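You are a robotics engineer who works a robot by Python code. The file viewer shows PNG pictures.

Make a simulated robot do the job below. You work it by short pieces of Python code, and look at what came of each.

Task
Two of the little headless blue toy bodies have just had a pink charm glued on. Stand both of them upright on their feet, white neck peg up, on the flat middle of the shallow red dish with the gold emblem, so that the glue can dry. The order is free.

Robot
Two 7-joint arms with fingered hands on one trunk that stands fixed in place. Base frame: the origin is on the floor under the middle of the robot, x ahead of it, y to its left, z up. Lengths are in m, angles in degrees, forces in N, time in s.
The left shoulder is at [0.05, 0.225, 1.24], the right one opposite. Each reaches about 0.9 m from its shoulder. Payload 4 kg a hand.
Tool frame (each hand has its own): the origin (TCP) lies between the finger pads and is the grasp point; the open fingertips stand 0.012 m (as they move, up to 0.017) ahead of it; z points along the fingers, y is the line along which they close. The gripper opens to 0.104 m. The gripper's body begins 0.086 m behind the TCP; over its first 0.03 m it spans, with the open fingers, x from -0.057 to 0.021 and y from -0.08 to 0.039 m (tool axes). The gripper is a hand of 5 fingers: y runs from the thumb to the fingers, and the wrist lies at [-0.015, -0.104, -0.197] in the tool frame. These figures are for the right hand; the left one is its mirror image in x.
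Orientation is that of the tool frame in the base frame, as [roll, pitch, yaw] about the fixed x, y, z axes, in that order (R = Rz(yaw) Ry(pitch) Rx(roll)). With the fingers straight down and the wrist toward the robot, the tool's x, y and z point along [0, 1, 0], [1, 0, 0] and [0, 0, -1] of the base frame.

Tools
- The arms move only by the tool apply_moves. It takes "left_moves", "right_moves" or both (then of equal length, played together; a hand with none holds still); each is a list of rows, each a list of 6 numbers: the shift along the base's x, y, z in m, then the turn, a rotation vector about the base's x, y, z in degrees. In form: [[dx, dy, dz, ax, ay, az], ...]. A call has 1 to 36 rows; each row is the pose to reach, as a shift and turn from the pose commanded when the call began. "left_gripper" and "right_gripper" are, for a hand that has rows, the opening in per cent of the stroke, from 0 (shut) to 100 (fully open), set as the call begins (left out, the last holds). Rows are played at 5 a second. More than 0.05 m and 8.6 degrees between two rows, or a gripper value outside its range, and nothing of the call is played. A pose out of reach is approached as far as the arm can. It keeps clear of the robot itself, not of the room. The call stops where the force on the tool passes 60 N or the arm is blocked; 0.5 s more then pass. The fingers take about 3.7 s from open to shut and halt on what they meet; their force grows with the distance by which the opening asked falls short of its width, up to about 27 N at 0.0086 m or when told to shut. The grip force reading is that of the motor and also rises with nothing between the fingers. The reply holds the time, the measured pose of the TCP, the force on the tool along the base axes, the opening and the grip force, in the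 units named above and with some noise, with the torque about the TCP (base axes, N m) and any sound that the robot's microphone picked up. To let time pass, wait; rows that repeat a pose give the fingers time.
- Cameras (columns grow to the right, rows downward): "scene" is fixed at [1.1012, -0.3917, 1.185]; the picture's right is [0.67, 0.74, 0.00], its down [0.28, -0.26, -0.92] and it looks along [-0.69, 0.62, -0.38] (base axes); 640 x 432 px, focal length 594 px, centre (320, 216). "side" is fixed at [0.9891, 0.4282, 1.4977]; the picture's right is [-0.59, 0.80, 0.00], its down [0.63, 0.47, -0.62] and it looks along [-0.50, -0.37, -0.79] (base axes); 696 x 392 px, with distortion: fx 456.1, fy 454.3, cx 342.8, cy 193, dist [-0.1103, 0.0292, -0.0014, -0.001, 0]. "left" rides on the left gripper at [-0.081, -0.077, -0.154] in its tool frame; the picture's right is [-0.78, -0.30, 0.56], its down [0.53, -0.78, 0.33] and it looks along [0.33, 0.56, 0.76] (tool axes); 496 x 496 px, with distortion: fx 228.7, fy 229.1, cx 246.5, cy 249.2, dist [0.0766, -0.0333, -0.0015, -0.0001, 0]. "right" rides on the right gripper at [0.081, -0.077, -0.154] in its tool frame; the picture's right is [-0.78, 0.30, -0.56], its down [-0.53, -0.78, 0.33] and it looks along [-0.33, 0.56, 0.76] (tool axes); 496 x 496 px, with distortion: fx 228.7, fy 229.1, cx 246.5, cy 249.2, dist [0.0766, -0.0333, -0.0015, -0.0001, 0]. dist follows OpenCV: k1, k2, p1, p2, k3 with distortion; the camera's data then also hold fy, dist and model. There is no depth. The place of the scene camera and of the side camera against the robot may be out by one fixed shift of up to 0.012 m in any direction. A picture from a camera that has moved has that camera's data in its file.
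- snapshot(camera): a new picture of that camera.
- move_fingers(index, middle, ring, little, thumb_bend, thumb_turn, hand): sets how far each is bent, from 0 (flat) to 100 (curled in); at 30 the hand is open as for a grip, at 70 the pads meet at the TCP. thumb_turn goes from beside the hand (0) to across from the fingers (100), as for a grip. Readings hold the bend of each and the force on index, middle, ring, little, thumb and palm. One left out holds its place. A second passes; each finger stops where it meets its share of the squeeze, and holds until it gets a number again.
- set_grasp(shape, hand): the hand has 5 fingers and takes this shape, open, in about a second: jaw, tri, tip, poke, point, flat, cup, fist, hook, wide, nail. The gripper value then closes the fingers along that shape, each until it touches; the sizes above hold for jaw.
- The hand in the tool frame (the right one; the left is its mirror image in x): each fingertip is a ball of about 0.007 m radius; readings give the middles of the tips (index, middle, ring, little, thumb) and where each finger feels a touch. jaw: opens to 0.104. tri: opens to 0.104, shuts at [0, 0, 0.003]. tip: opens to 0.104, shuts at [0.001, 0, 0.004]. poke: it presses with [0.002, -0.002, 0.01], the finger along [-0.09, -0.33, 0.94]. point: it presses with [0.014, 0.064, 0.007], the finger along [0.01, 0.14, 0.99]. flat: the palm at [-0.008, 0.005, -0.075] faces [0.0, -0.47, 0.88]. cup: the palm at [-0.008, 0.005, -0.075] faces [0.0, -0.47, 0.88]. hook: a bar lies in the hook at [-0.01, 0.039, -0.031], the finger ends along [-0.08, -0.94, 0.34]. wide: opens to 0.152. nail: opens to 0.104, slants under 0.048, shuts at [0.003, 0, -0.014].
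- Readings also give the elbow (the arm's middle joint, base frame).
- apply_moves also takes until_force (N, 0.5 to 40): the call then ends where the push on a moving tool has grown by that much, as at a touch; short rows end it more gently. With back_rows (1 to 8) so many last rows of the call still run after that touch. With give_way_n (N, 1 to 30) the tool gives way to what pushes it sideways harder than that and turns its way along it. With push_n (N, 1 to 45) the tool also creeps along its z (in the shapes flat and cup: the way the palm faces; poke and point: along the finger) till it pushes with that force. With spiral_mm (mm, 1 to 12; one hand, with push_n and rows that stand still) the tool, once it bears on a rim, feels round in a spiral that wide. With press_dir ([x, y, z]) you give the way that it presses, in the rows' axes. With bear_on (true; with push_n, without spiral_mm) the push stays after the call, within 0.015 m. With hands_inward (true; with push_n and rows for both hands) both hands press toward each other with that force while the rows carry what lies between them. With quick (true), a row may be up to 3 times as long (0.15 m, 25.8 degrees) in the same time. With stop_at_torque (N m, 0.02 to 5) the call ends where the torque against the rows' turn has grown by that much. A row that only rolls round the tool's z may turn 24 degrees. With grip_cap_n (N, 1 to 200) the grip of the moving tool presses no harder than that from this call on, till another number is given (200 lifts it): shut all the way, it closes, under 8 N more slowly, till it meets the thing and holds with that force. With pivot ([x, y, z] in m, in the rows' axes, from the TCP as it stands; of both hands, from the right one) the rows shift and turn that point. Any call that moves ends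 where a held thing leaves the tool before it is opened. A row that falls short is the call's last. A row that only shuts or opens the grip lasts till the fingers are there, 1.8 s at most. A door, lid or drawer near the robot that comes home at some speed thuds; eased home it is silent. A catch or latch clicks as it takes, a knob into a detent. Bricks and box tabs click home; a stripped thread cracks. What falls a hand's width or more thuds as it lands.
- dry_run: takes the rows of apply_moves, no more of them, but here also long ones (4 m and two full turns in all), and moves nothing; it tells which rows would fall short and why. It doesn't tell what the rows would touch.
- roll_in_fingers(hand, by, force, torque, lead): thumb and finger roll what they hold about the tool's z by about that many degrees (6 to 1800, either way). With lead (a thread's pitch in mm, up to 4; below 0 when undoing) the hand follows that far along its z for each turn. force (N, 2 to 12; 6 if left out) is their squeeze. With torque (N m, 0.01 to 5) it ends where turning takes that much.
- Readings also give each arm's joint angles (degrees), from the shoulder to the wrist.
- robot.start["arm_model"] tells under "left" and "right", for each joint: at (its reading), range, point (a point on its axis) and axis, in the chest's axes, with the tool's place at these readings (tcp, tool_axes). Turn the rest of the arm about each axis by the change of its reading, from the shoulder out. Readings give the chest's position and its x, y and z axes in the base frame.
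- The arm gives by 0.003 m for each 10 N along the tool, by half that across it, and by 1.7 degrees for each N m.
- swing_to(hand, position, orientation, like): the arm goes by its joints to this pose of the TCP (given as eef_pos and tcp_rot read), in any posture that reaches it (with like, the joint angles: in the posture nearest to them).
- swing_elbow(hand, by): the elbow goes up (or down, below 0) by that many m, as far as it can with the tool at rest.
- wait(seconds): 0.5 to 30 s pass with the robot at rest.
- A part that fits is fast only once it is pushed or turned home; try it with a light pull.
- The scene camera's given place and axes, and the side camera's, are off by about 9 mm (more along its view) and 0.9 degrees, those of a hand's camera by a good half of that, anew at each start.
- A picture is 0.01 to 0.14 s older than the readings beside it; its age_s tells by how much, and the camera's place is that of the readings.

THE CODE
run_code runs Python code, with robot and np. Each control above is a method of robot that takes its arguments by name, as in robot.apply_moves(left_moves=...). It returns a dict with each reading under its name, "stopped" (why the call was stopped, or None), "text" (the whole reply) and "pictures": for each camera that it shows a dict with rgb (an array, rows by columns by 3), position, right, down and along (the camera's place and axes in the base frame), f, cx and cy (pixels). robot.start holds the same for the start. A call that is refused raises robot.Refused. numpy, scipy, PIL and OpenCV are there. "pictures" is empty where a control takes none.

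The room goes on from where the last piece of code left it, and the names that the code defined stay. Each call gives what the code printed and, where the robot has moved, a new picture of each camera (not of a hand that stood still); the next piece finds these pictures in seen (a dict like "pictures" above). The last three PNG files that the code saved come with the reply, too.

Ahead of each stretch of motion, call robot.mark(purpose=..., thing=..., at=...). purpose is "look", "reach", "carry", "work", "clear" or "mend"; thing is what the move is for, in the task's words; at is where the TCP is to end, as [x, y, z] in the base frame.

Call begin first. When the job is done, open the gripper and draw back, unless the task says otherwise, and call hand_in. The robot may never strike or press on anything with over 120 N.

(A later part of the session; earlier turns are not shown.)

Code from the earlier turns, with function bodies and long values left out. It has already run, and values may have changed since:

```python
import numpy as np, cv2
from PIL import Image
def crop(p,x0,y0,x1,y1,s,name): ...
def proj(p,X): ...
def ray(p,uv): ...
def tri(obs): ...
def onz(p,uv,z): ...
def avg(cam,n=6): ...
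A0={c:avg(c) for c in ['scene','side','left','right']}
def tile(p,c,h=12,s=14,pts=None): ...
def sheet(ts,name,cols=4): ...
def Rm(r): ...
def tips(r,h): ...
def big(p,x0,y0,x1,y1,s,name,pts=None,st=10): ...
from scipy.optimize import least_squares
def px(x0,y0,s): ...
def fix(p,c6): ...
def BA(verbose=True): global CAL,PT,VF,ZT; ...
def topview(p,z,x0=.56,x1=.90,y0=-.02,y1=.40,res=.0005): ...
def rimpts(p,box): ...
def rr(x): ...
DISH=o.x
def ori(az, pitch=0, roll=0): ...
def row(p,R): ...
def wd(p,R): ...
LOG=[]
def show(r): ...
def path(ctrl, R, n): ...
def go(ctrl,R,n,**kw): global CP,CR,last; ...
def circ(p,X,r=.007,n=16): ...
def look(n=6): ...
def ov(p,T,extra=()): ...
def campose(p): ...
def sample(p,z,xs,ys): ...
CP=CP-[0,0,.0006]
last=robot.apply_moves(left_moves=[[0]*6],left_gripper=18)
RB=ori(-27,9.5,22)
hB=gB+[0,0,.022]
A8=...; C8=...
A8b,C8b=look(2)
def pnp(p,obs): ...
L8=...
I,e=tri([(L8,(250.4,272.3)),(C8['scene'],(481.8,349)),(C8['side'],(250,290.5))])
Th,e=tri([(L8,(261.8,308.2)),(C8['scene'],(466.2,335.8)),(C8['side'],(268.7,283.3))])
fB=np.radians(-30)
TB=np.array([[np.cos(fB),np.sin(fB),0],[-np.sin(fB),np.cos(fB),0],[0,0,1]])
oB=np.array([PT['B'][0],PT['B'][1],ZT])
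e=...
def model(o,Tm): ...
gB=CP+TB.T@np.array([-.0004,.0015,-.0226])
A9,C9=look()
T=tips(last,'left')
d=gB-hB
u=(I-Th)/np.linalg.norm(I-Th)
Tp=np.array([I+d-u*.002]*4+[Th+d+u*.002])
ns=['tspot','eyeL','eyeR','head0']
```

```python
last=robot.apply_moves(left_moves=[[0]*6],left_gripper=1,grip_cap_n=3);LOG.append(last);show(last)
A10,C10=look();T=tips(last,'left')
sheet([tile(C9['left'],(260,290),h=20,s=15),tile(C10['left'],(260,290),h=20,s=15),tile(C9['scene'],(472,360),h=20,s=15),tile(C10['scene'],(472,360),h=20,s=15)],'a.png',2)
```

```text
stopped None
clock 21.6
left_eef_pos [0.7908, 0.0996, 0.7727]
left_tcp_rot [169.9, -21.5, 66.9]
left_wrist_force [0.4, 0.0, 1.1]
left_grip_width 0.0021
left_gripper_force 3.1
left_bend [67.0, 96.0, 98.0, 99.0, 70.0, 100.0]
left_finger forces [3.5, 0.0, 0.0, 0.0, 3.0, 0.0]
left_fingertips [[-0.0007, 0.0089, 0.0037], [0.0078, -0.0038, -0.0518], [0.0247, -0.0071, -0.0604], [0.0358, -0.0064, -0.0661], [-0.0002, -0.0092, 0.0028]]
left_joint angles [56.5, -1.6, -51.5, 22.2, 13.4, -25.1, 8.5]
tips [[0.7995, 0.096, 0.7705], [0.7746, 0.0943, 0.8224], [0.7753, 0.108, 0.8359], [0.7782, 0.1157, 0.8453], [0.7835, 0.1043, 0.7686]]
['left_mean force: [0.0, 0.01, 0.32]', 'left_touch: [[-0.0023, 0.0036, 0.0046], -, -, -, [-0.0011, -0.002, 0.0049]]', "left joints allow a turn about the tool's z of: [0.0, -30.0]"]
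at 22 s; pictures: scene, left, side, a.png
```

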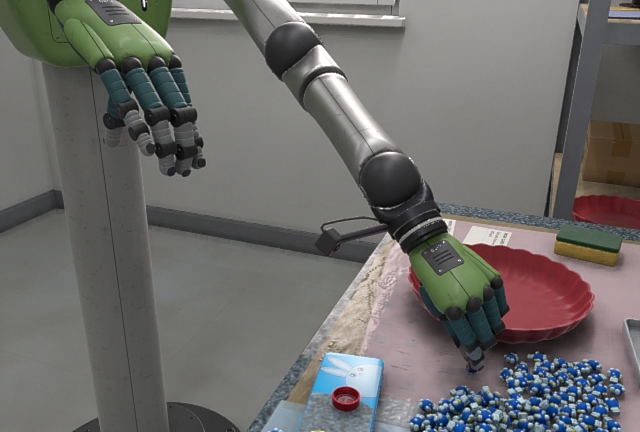

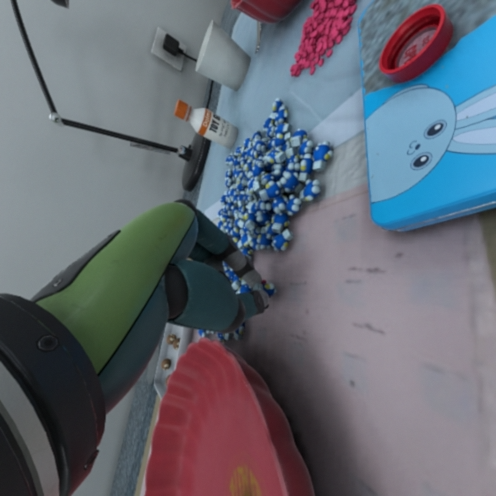

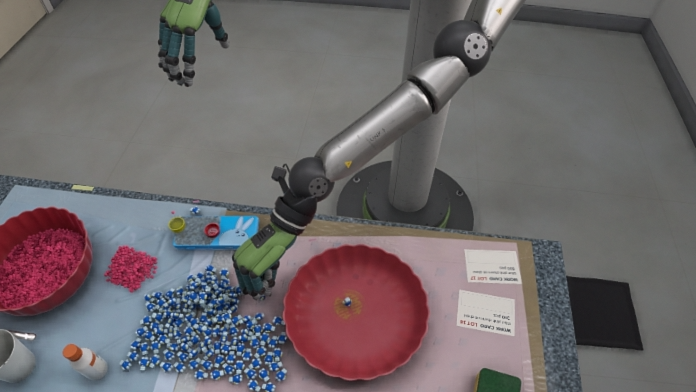

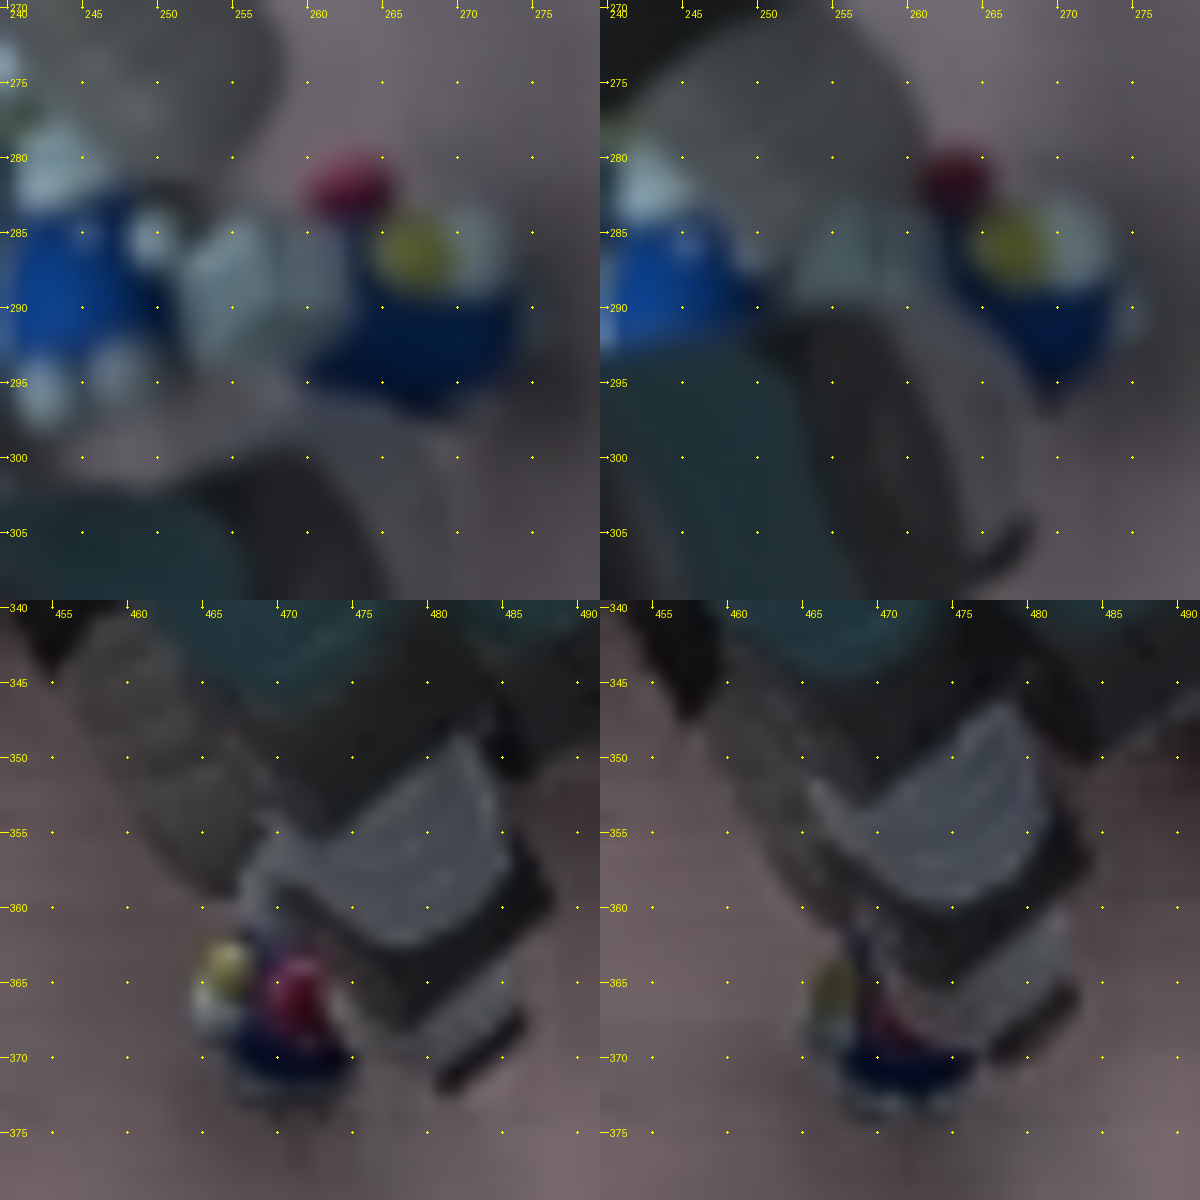

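```python
pB=np.array([.725,.263,gB[2]+.0026])
ctrl=[CP+[0,0,.05],CP+[0,0,.085],pB+[0,0,.075],pB+[0,0,.045],pB+[0,0,.008]]
rows=np.array(path(ctrl,RB,18));W=CP+rows[:,:3]
print(np.c_[np.hypot(W[:,0]-DISH[0],W[:,1]-DISH[1]),W[:,2]-.0235,np.hypot(W[:,0]-.715,W[:,1]-.231)].round(3).tolist())
d=robot.dry_run(left_moves=rows.tolist()+[row(pB,RB)])['text'];print(d)
if d.startswith('every'):
    robot.mark(purpose='carry',thing='second blue toy body with a pink charm',at=pB.tolist())
    r=go(ctrl,RB,18)
    A11,C11=look()
    oN=oB+CP-gB
    sheet([tile(C10['left'],(260,290),h=20,s=15),tile(C11['left'],(260,290),h=20,s=15)]+[tile(C11[c],proj(C11[c],oN+[0,0,.01])[0],h=20,s=15,pts=proj(C11[c],[oN,oN+[0,0,.021]])) for c in ['scene','side']],'a.png',2)
```

```text
[[0.166, 0.75, 0.15], [0.165, 0.755, 0.15], [0.165, 0.764, 0.15], [0.163, 0.775, 0.148], [0.158, 0.787, 0.143], [0.147, 0.798, 0.132], [0.13, 0.807, 0.115], [0.106, 0.813, 0.092], [0.078, 0.814, 0.065], [0.051, 0.812, 0.04], [0.027, 0.806, 0.023], [0.011, 0.798, 0.023], [0.007, 0.789, 0.028], [0.01, 0.779, 0.032], [0.011, 0.771, 0.033], [0.011, 0.764, 0.033], [0.011, 0.76, 0.034], [0.011, 0.759, 0.034]]
every row is in reach
left fingertips at the last pose, as now bent (base frame): [[0.733, 0.259, 0.772], [0.708, 0.258, 0.824], [0.709, 0.271, 0.837], [0.711, 0.279, 0.847], [0.717, 0.267, 0.77]]
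stopped None
clock 25.5
left_eef_pos [0.7239, 0.2636, 0.7824]
left_tcp_rot [169.8, -21.6, 67.0]
left_wrist_force [-0.4, -0.1, -0.8]
left_grip_width 0.0029
left_gripper_force 3.2
left_bend [67.0, 97.0, 99.0, 99.0, 69.0, 100.0]
left_finger forces [2.7, 0.0, 0.1, 0.1, 2.6, 0.0]
left_fingertips [[-0.0007, 0.0089, 0.0037], [0.008, -0.0038, -0.0527], [0.0249, -0.0061, -0.0609], [0.0358, -0.0064, -0.0661], [-0.0007, -0.0092, 0.0032]]
left_joint angles [41.9, 27.9, -48.5, 62.0, 23.3, -34.4, 3.3]
tips [[0.7326, 0.26, 0.7802], [0.7074, 0.2582, 0.8329], [0.709, 0.2715, 0.8463], [0.7111, 0.2796, 0.855], [0.7165, 0.2679, 0.7777]]
['left_touch: [[-0.0025, 0.0037, 0.0035], -, -, -, [-0.0022, -0.0018, 0.0047]]', "left joints allow a turn about the tool's z of: [60.0, -110.0]"]
at 26 s; pictures: scene, left, side, a.png
```

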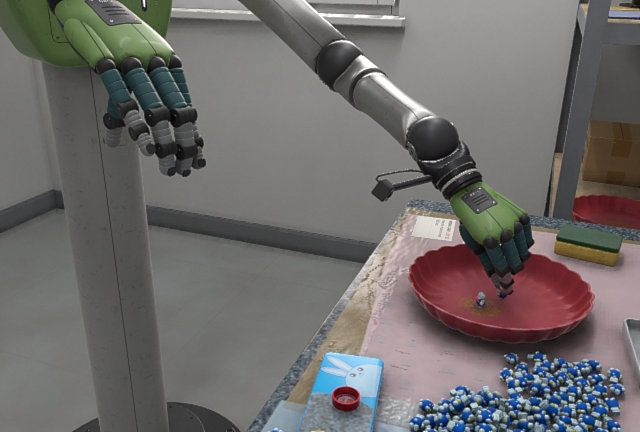

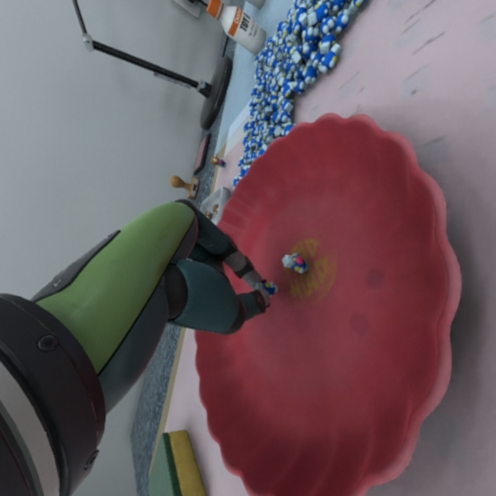

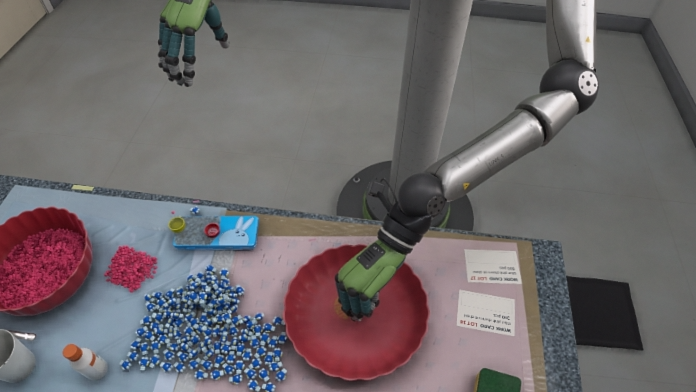

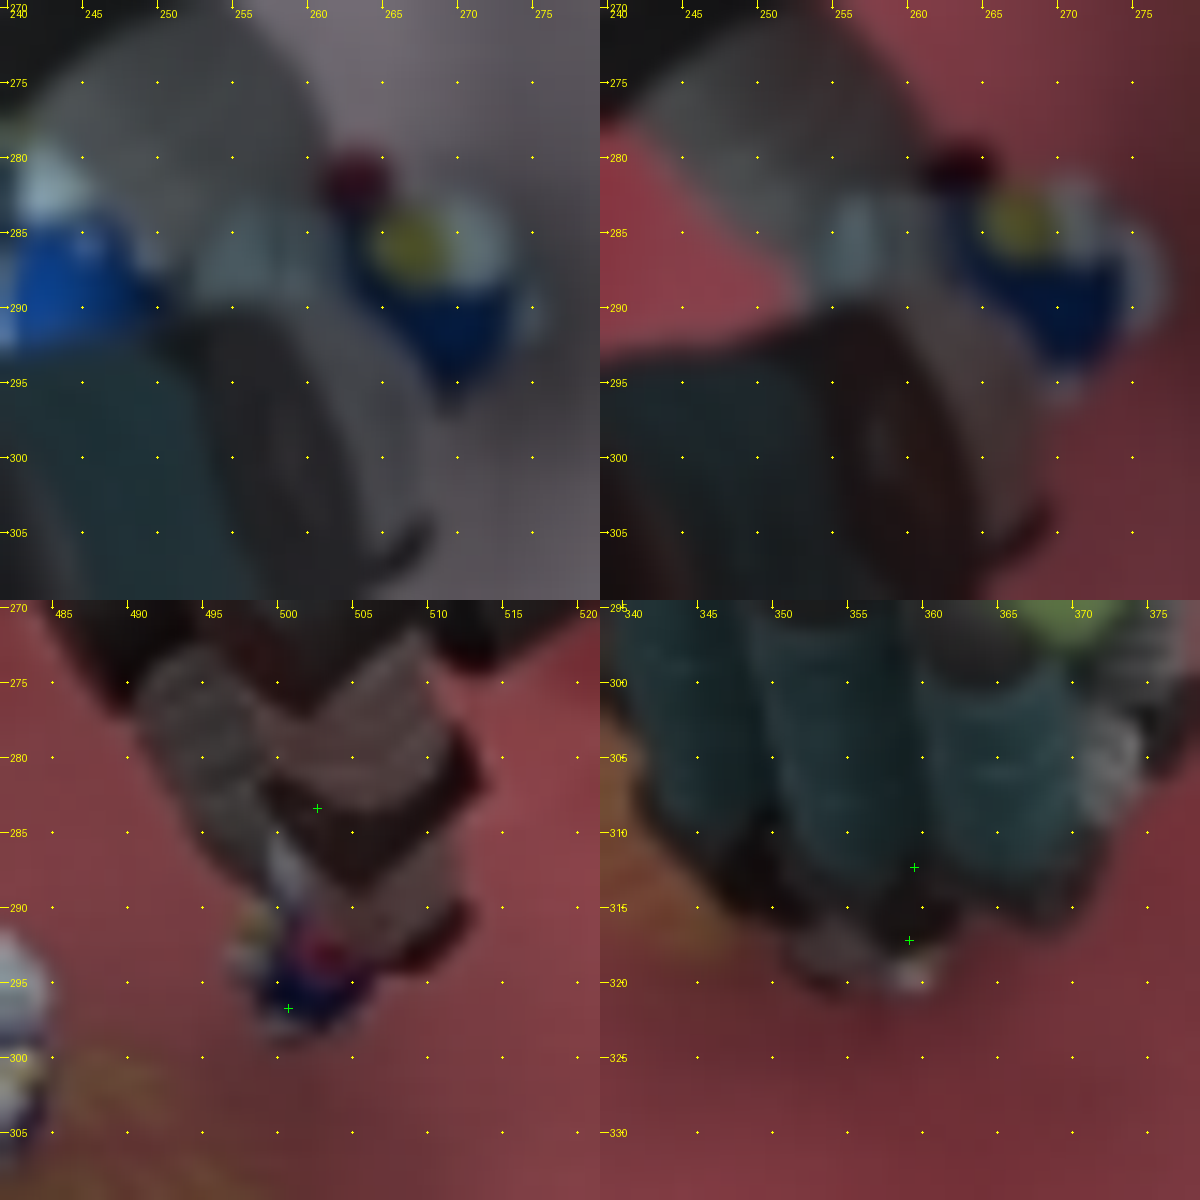

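```python
r=go([CP-[0,0,.0079]],RB,6,until_force=2.5)
A12,C12=look()
oN=oB+CP-gB
sheet([tile(C11['left'],(260,290),h=20,s=15),tile(C12['left'],(260,290),h=20,s=15),tile(C9['left'],(260,290),h=20,s=15)]+[tile(C12[c],proj(C12[c],oN+[0,0,.01])[0],h=20,s=15,pts=proj(C12[c],[oN,oN+[0,0,.021]])) for c in ['scene']],'a.png',2)
print(last['left_wrist_torque'])
```

```text
stopped None
clock 26.9
left_eef_pos [0.7246, 0.2636, 0.7746]
left_tcp_rot [169.7, -21.7, 67.0]
left_wrist_force [-0.5, -0.5, 2.3]
left_grip_width 0.0027
left_gripper_force 2.7
left_bend [67.0, 97.0, 99.0, 99.0, 69.0, 100.0]
left_finger forces [3.3, 0.0, 0.0, 0.1, 2.9, 0.0]
left_fingertips [[-0.0007, 0.0089, 0.0037], [0.008, -0.0038, -0.0527], [0.0249, -0.0061, -0.0609], [0.0358, -0.0064, -0.0661], [-0.0007, -0.0092, 0.0032]]
left_joint angles [41.7, 27.4, -48.5, 60.7, 23.1, -33.2, 3.2]
tips [[0.7333, 0.26, 0.7724], [0.708, 0.2582, 0.8251], [0.7096, 0.2715, 0.8385], [0.7117, 0.2796, 0.8472], [0.7172, 0.2679, 0.7699]]
['left_touch: [[-0.0023, 0.004, 0.0048], -, -, -, [-0.0021, -0.0026, 0.0046]]', "left joints allow a turn about the tool's z of: [60.0, -100.0]"]
[-0.01, 0.0, 0.03]
at 27 s; pictures: scene, left, side, a.png
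```

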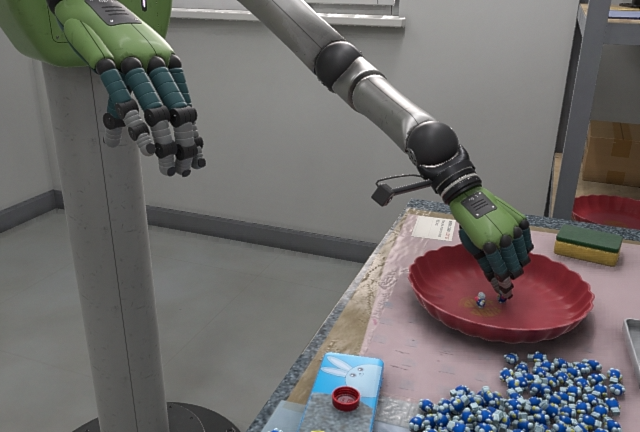

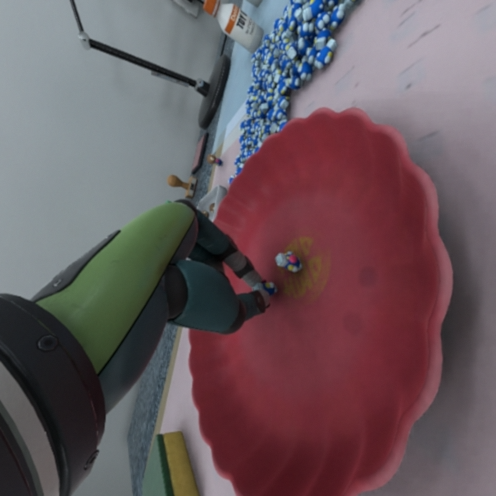

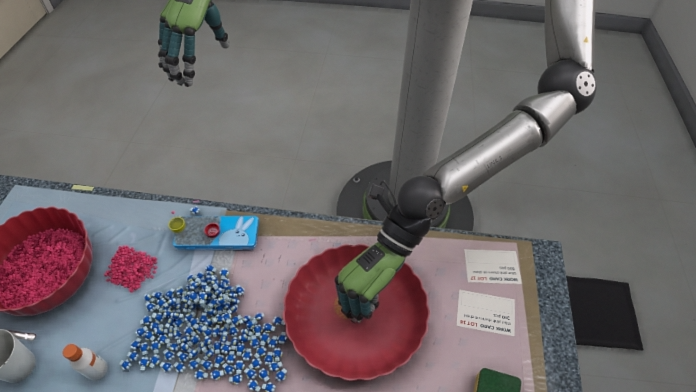

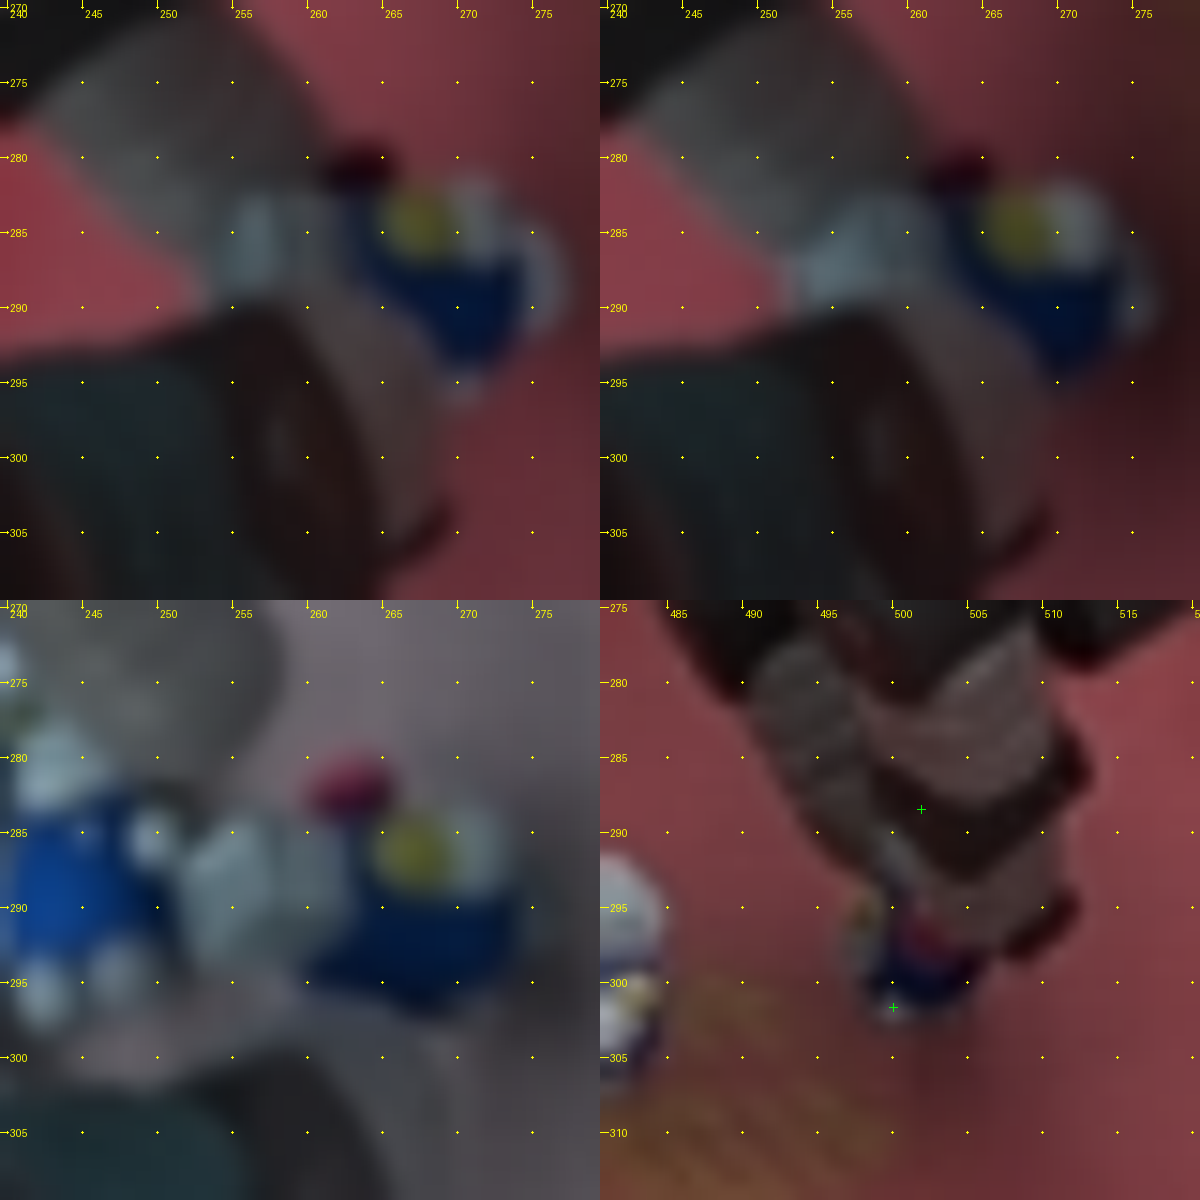

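```python
robot.mark(purpose='clear',thing='second blue toy body with a pink charm',at=CP.tolist())
last=robot.apply_moves(left_moves=[[0]*6],left_gripper=22);LOG.append(last);show(last)
A13,C13=look()
sheet([tile(C13['left'],(270,280),h=40,s=8),tile(C13['scene'],(495,292),h=32,s=10)],'a.png',2)
```

```text
stopped None
clock 28.6
left_eef_pos [0.7254, 0.2624, 0.7744]
left_tcp_rot [169.7, -21.5, 67.1]
left_wrist_force [-0.3, 0.6, 0.4]
left_grip_width 0.0216
left_gripper_force 0.0
left_bend [60.0, 93.0, 96.0, 96.0, 61.0, 100.0]
left_finger forces [0.0, 0.1, 0.1, 0.0, 0.0, 0.0]
left_fingertips [[-0.0006, 0.0195, 0.004], [0.0089, -0.0042, -0.047], [0.0245, -0.0074, -0.0562], [0.0362, -0.0079, -0.0615], [-0.0002, -0.0187, 0.0034]]
left_joint angles [41.7, 27.3, -48.5, 60.6, 23.1, -33.2, 3.1]
tips [[0.7436, 0.2543, 0.7738], [0.7106, 0.2595, 0.82], [0.7106, 0.2719, 0.8336], [0.7128, 0.2808, 0.8427], [0.7099, 0.2714, 0.7681]]
['left_mean force: [-0.15, -0.13, 0.44]', "left joints allow a turn about the tool's z of: [60.0, -100.0]"]
at 29 s; pictures: scene, left, side, a.png
```

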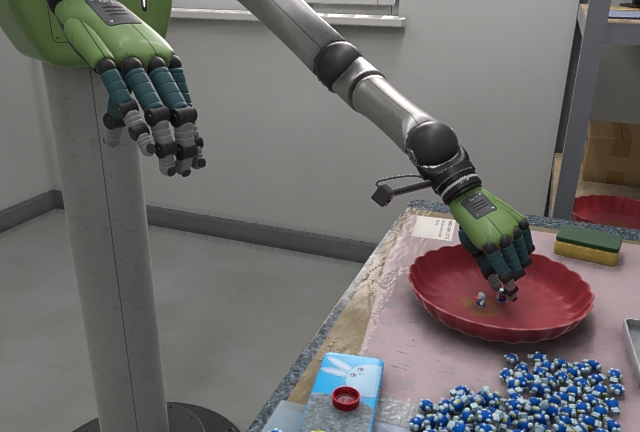

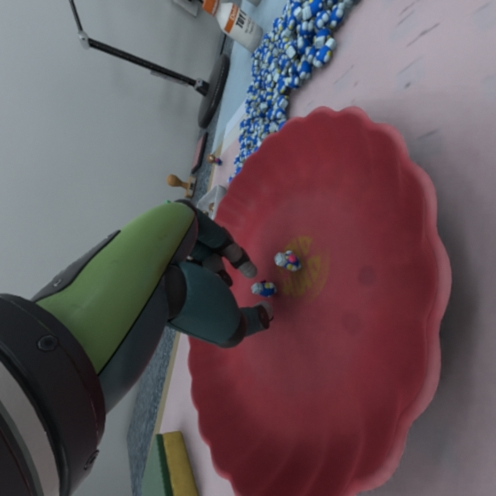

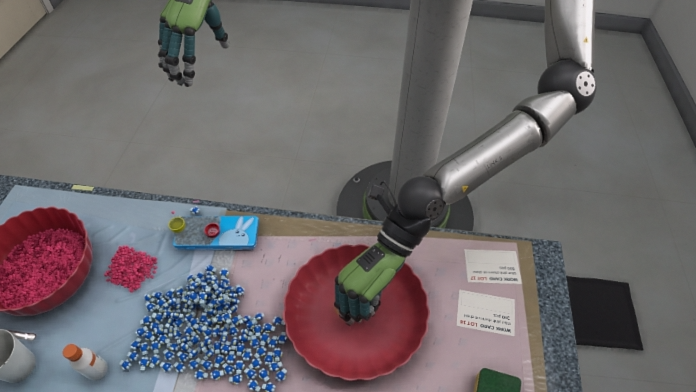

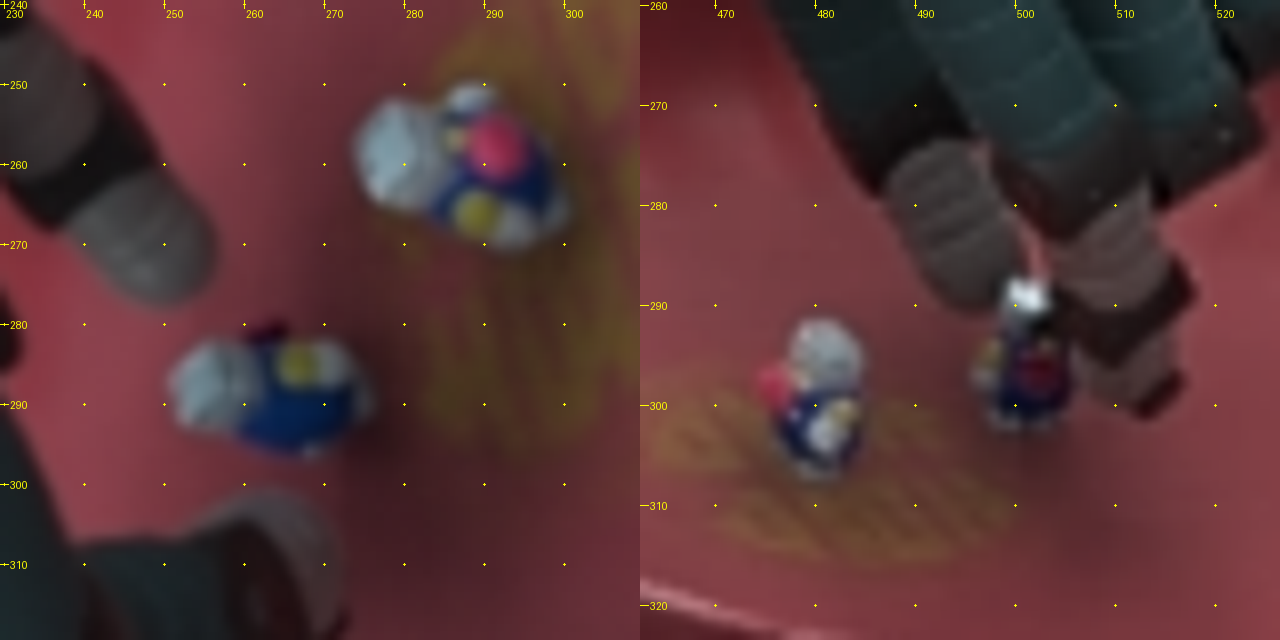

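```python
end=np.array([.57,.33,.97])
ctrl=[CP+[0,0,.07],CP+[0,0,.12],CP+[-.02,.01,.18],end];RE=ori(-15,5,8)
d=robot.dry_run(left_moves=path(ctrl,RE,15))['text'];print(d)
if d.startswith('every'):
    robot.mark(purpose='clear',thing='blue toy bodies standing in the red dish',at=end.tolist())
    r=go(ctrl,RE,15,left_gripper=100)
    A14,C14=look()
    mid=np.array([.72,.247,.762])
    sheet([tile(C14[c],proj(C14[c],mid)[0],h=24,s=11) for c in ['scene','side','left']],'a.png',3)
    df=[np.clip(np.abs(A14[c]['rgb'].astype(float)-A0[c]['rgb'])*3,0,255).astype(np.uint8) for c in ['side','scene']]
    Image.fromarray(np.vstack([df[0][180:,:640],df[1][190:]])).resize((1280,908)).save('b.png')
```

```text
every row is in reach
left fingertips at the last pose, as now bent (base frame): [[0.588, 0.325, 0.968], [0.562, 0.334, 1.018], [0.562, 0.349, 1.029], [0.563, 0.36, 1.036], [0.551, 0.335, 0.966]]
stopped None
clock 32.1
left_eef_pos [0.5701, 0.33, 0.9709]
left_tcp_rot [175.1, -8.1, 75.7]
left_wrist_force [0.2, -0.2, 0.0]
left_grip_width 0.0922
left_gripper_force 0.1
left_bend [31.0, 93.0, 95.0, 96.0, 34.0, 97.0]
left_finger forces [0.0, 0.0, 0.0, 0.1, 0.0, 0.1]
left_fingertips [[0.0, 0.0583, 0.0023], [0.0089, -0.0042, -0.047], [0.0251, -0.0076, -0.055], [0.0362, -0.0079, -0.0615], [-0.0007, -0.0601, 0.0011]]
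left_joint angles [34.6, 58.3, -33.3, 109.4, 45.8, -66.1, 19.5]
tips [[0.6265, 0.3152, 0.9736], [0.5627, 0.3342, 1.0182], [0.5625, 0.3497, 1.028], [0.5641, 0.3597, 1.036], [0.5122, 0.3449, 0.9646]]
["left joints allow a turn about the tool's z of: [190.0, -80.0]"]
at 38 s; pictures: scene, left, side, a.png, b.png
```

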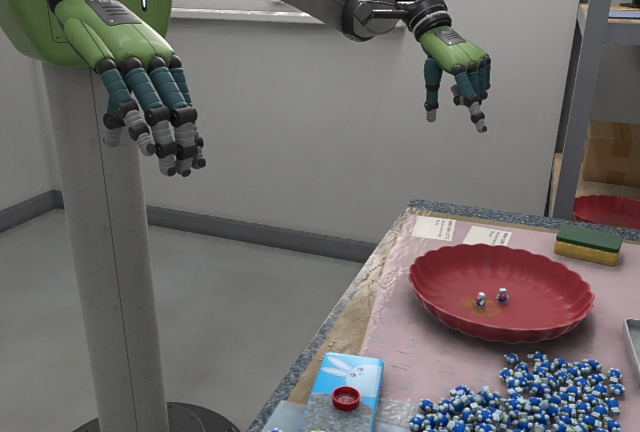

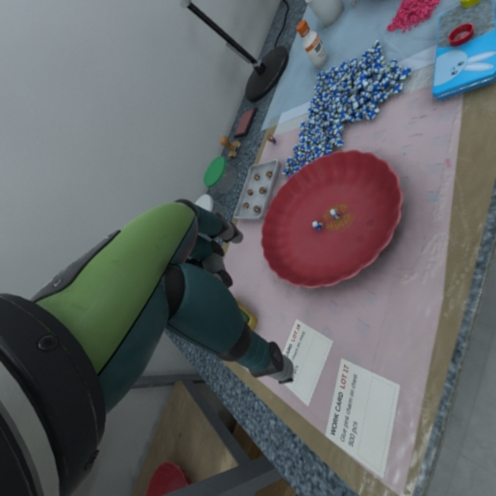

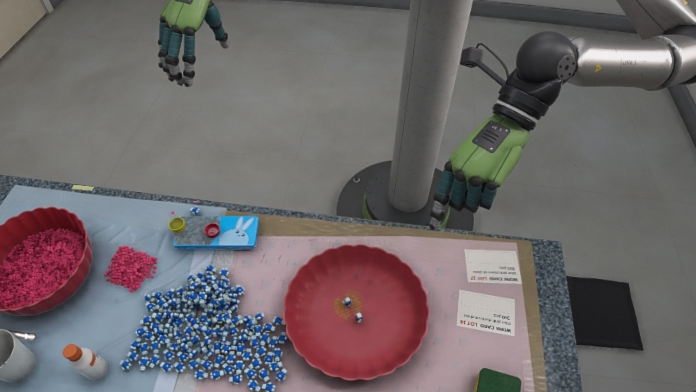

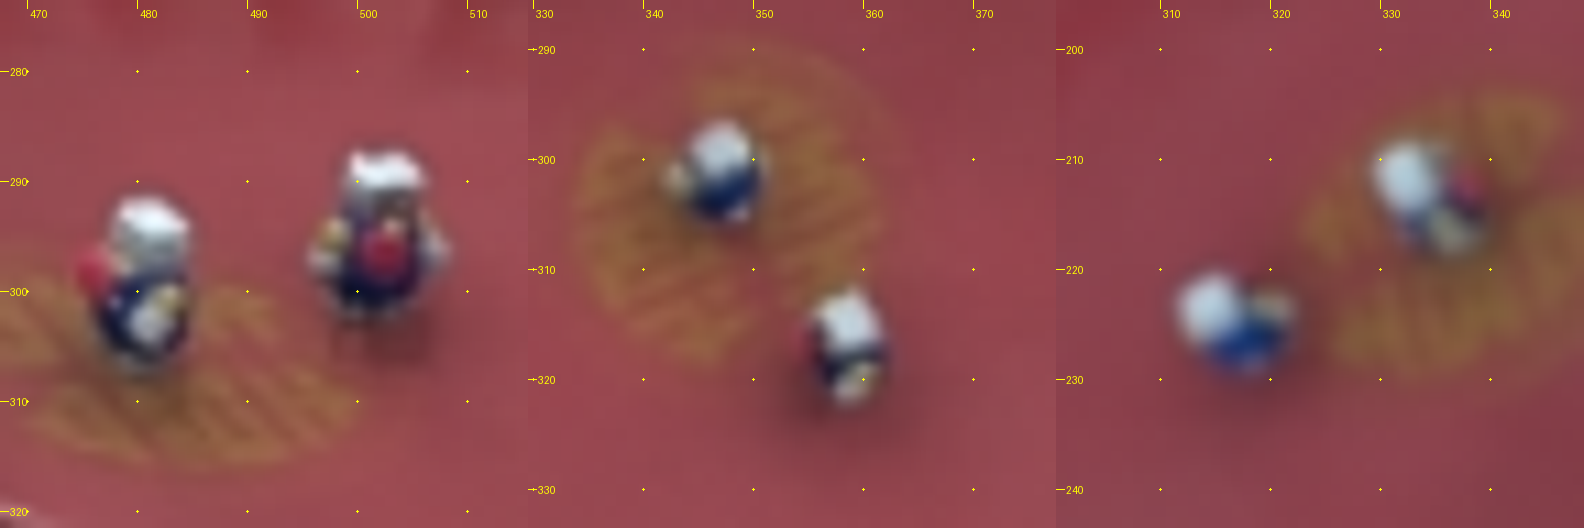

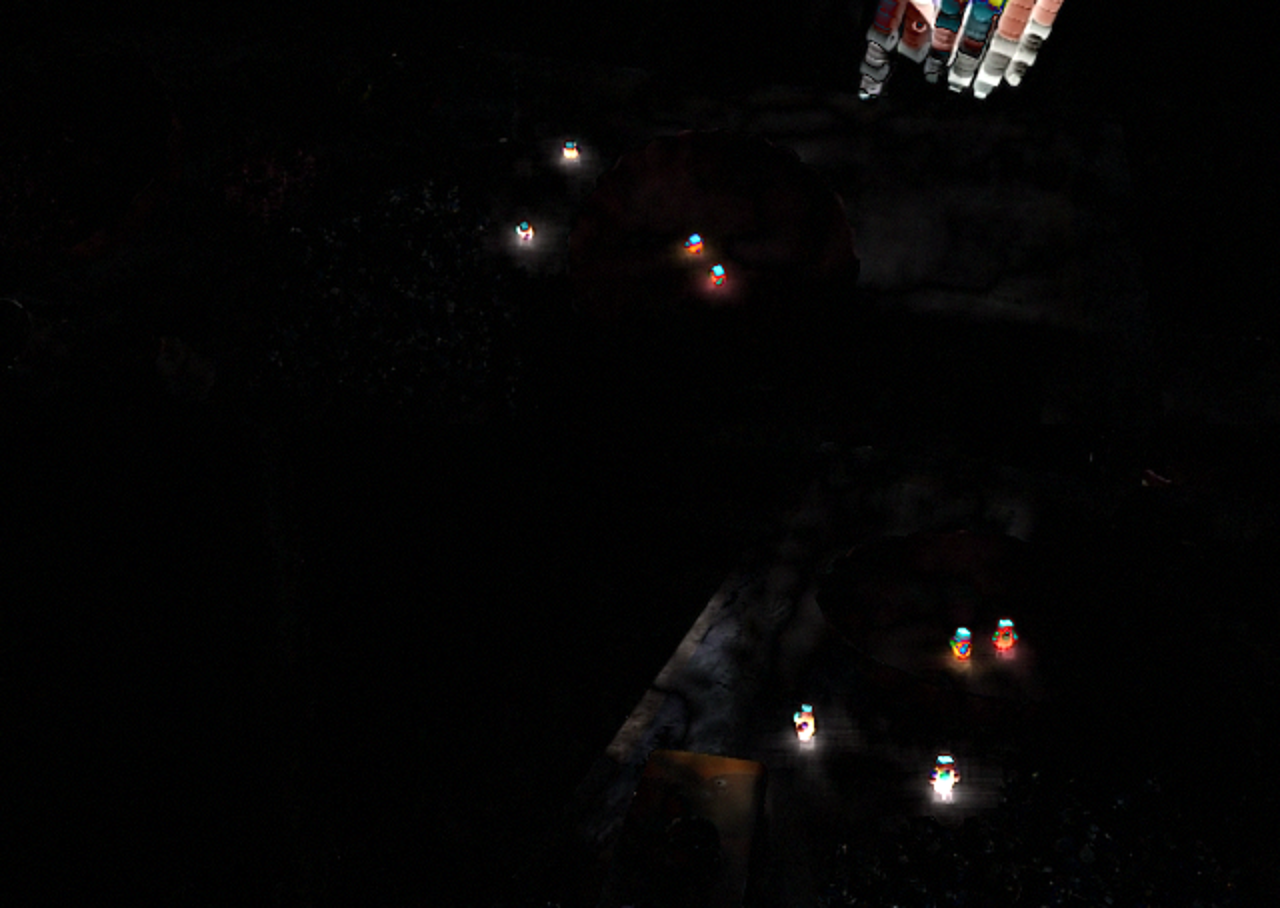

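Request:
hand_in()

```text
Handed in.
```

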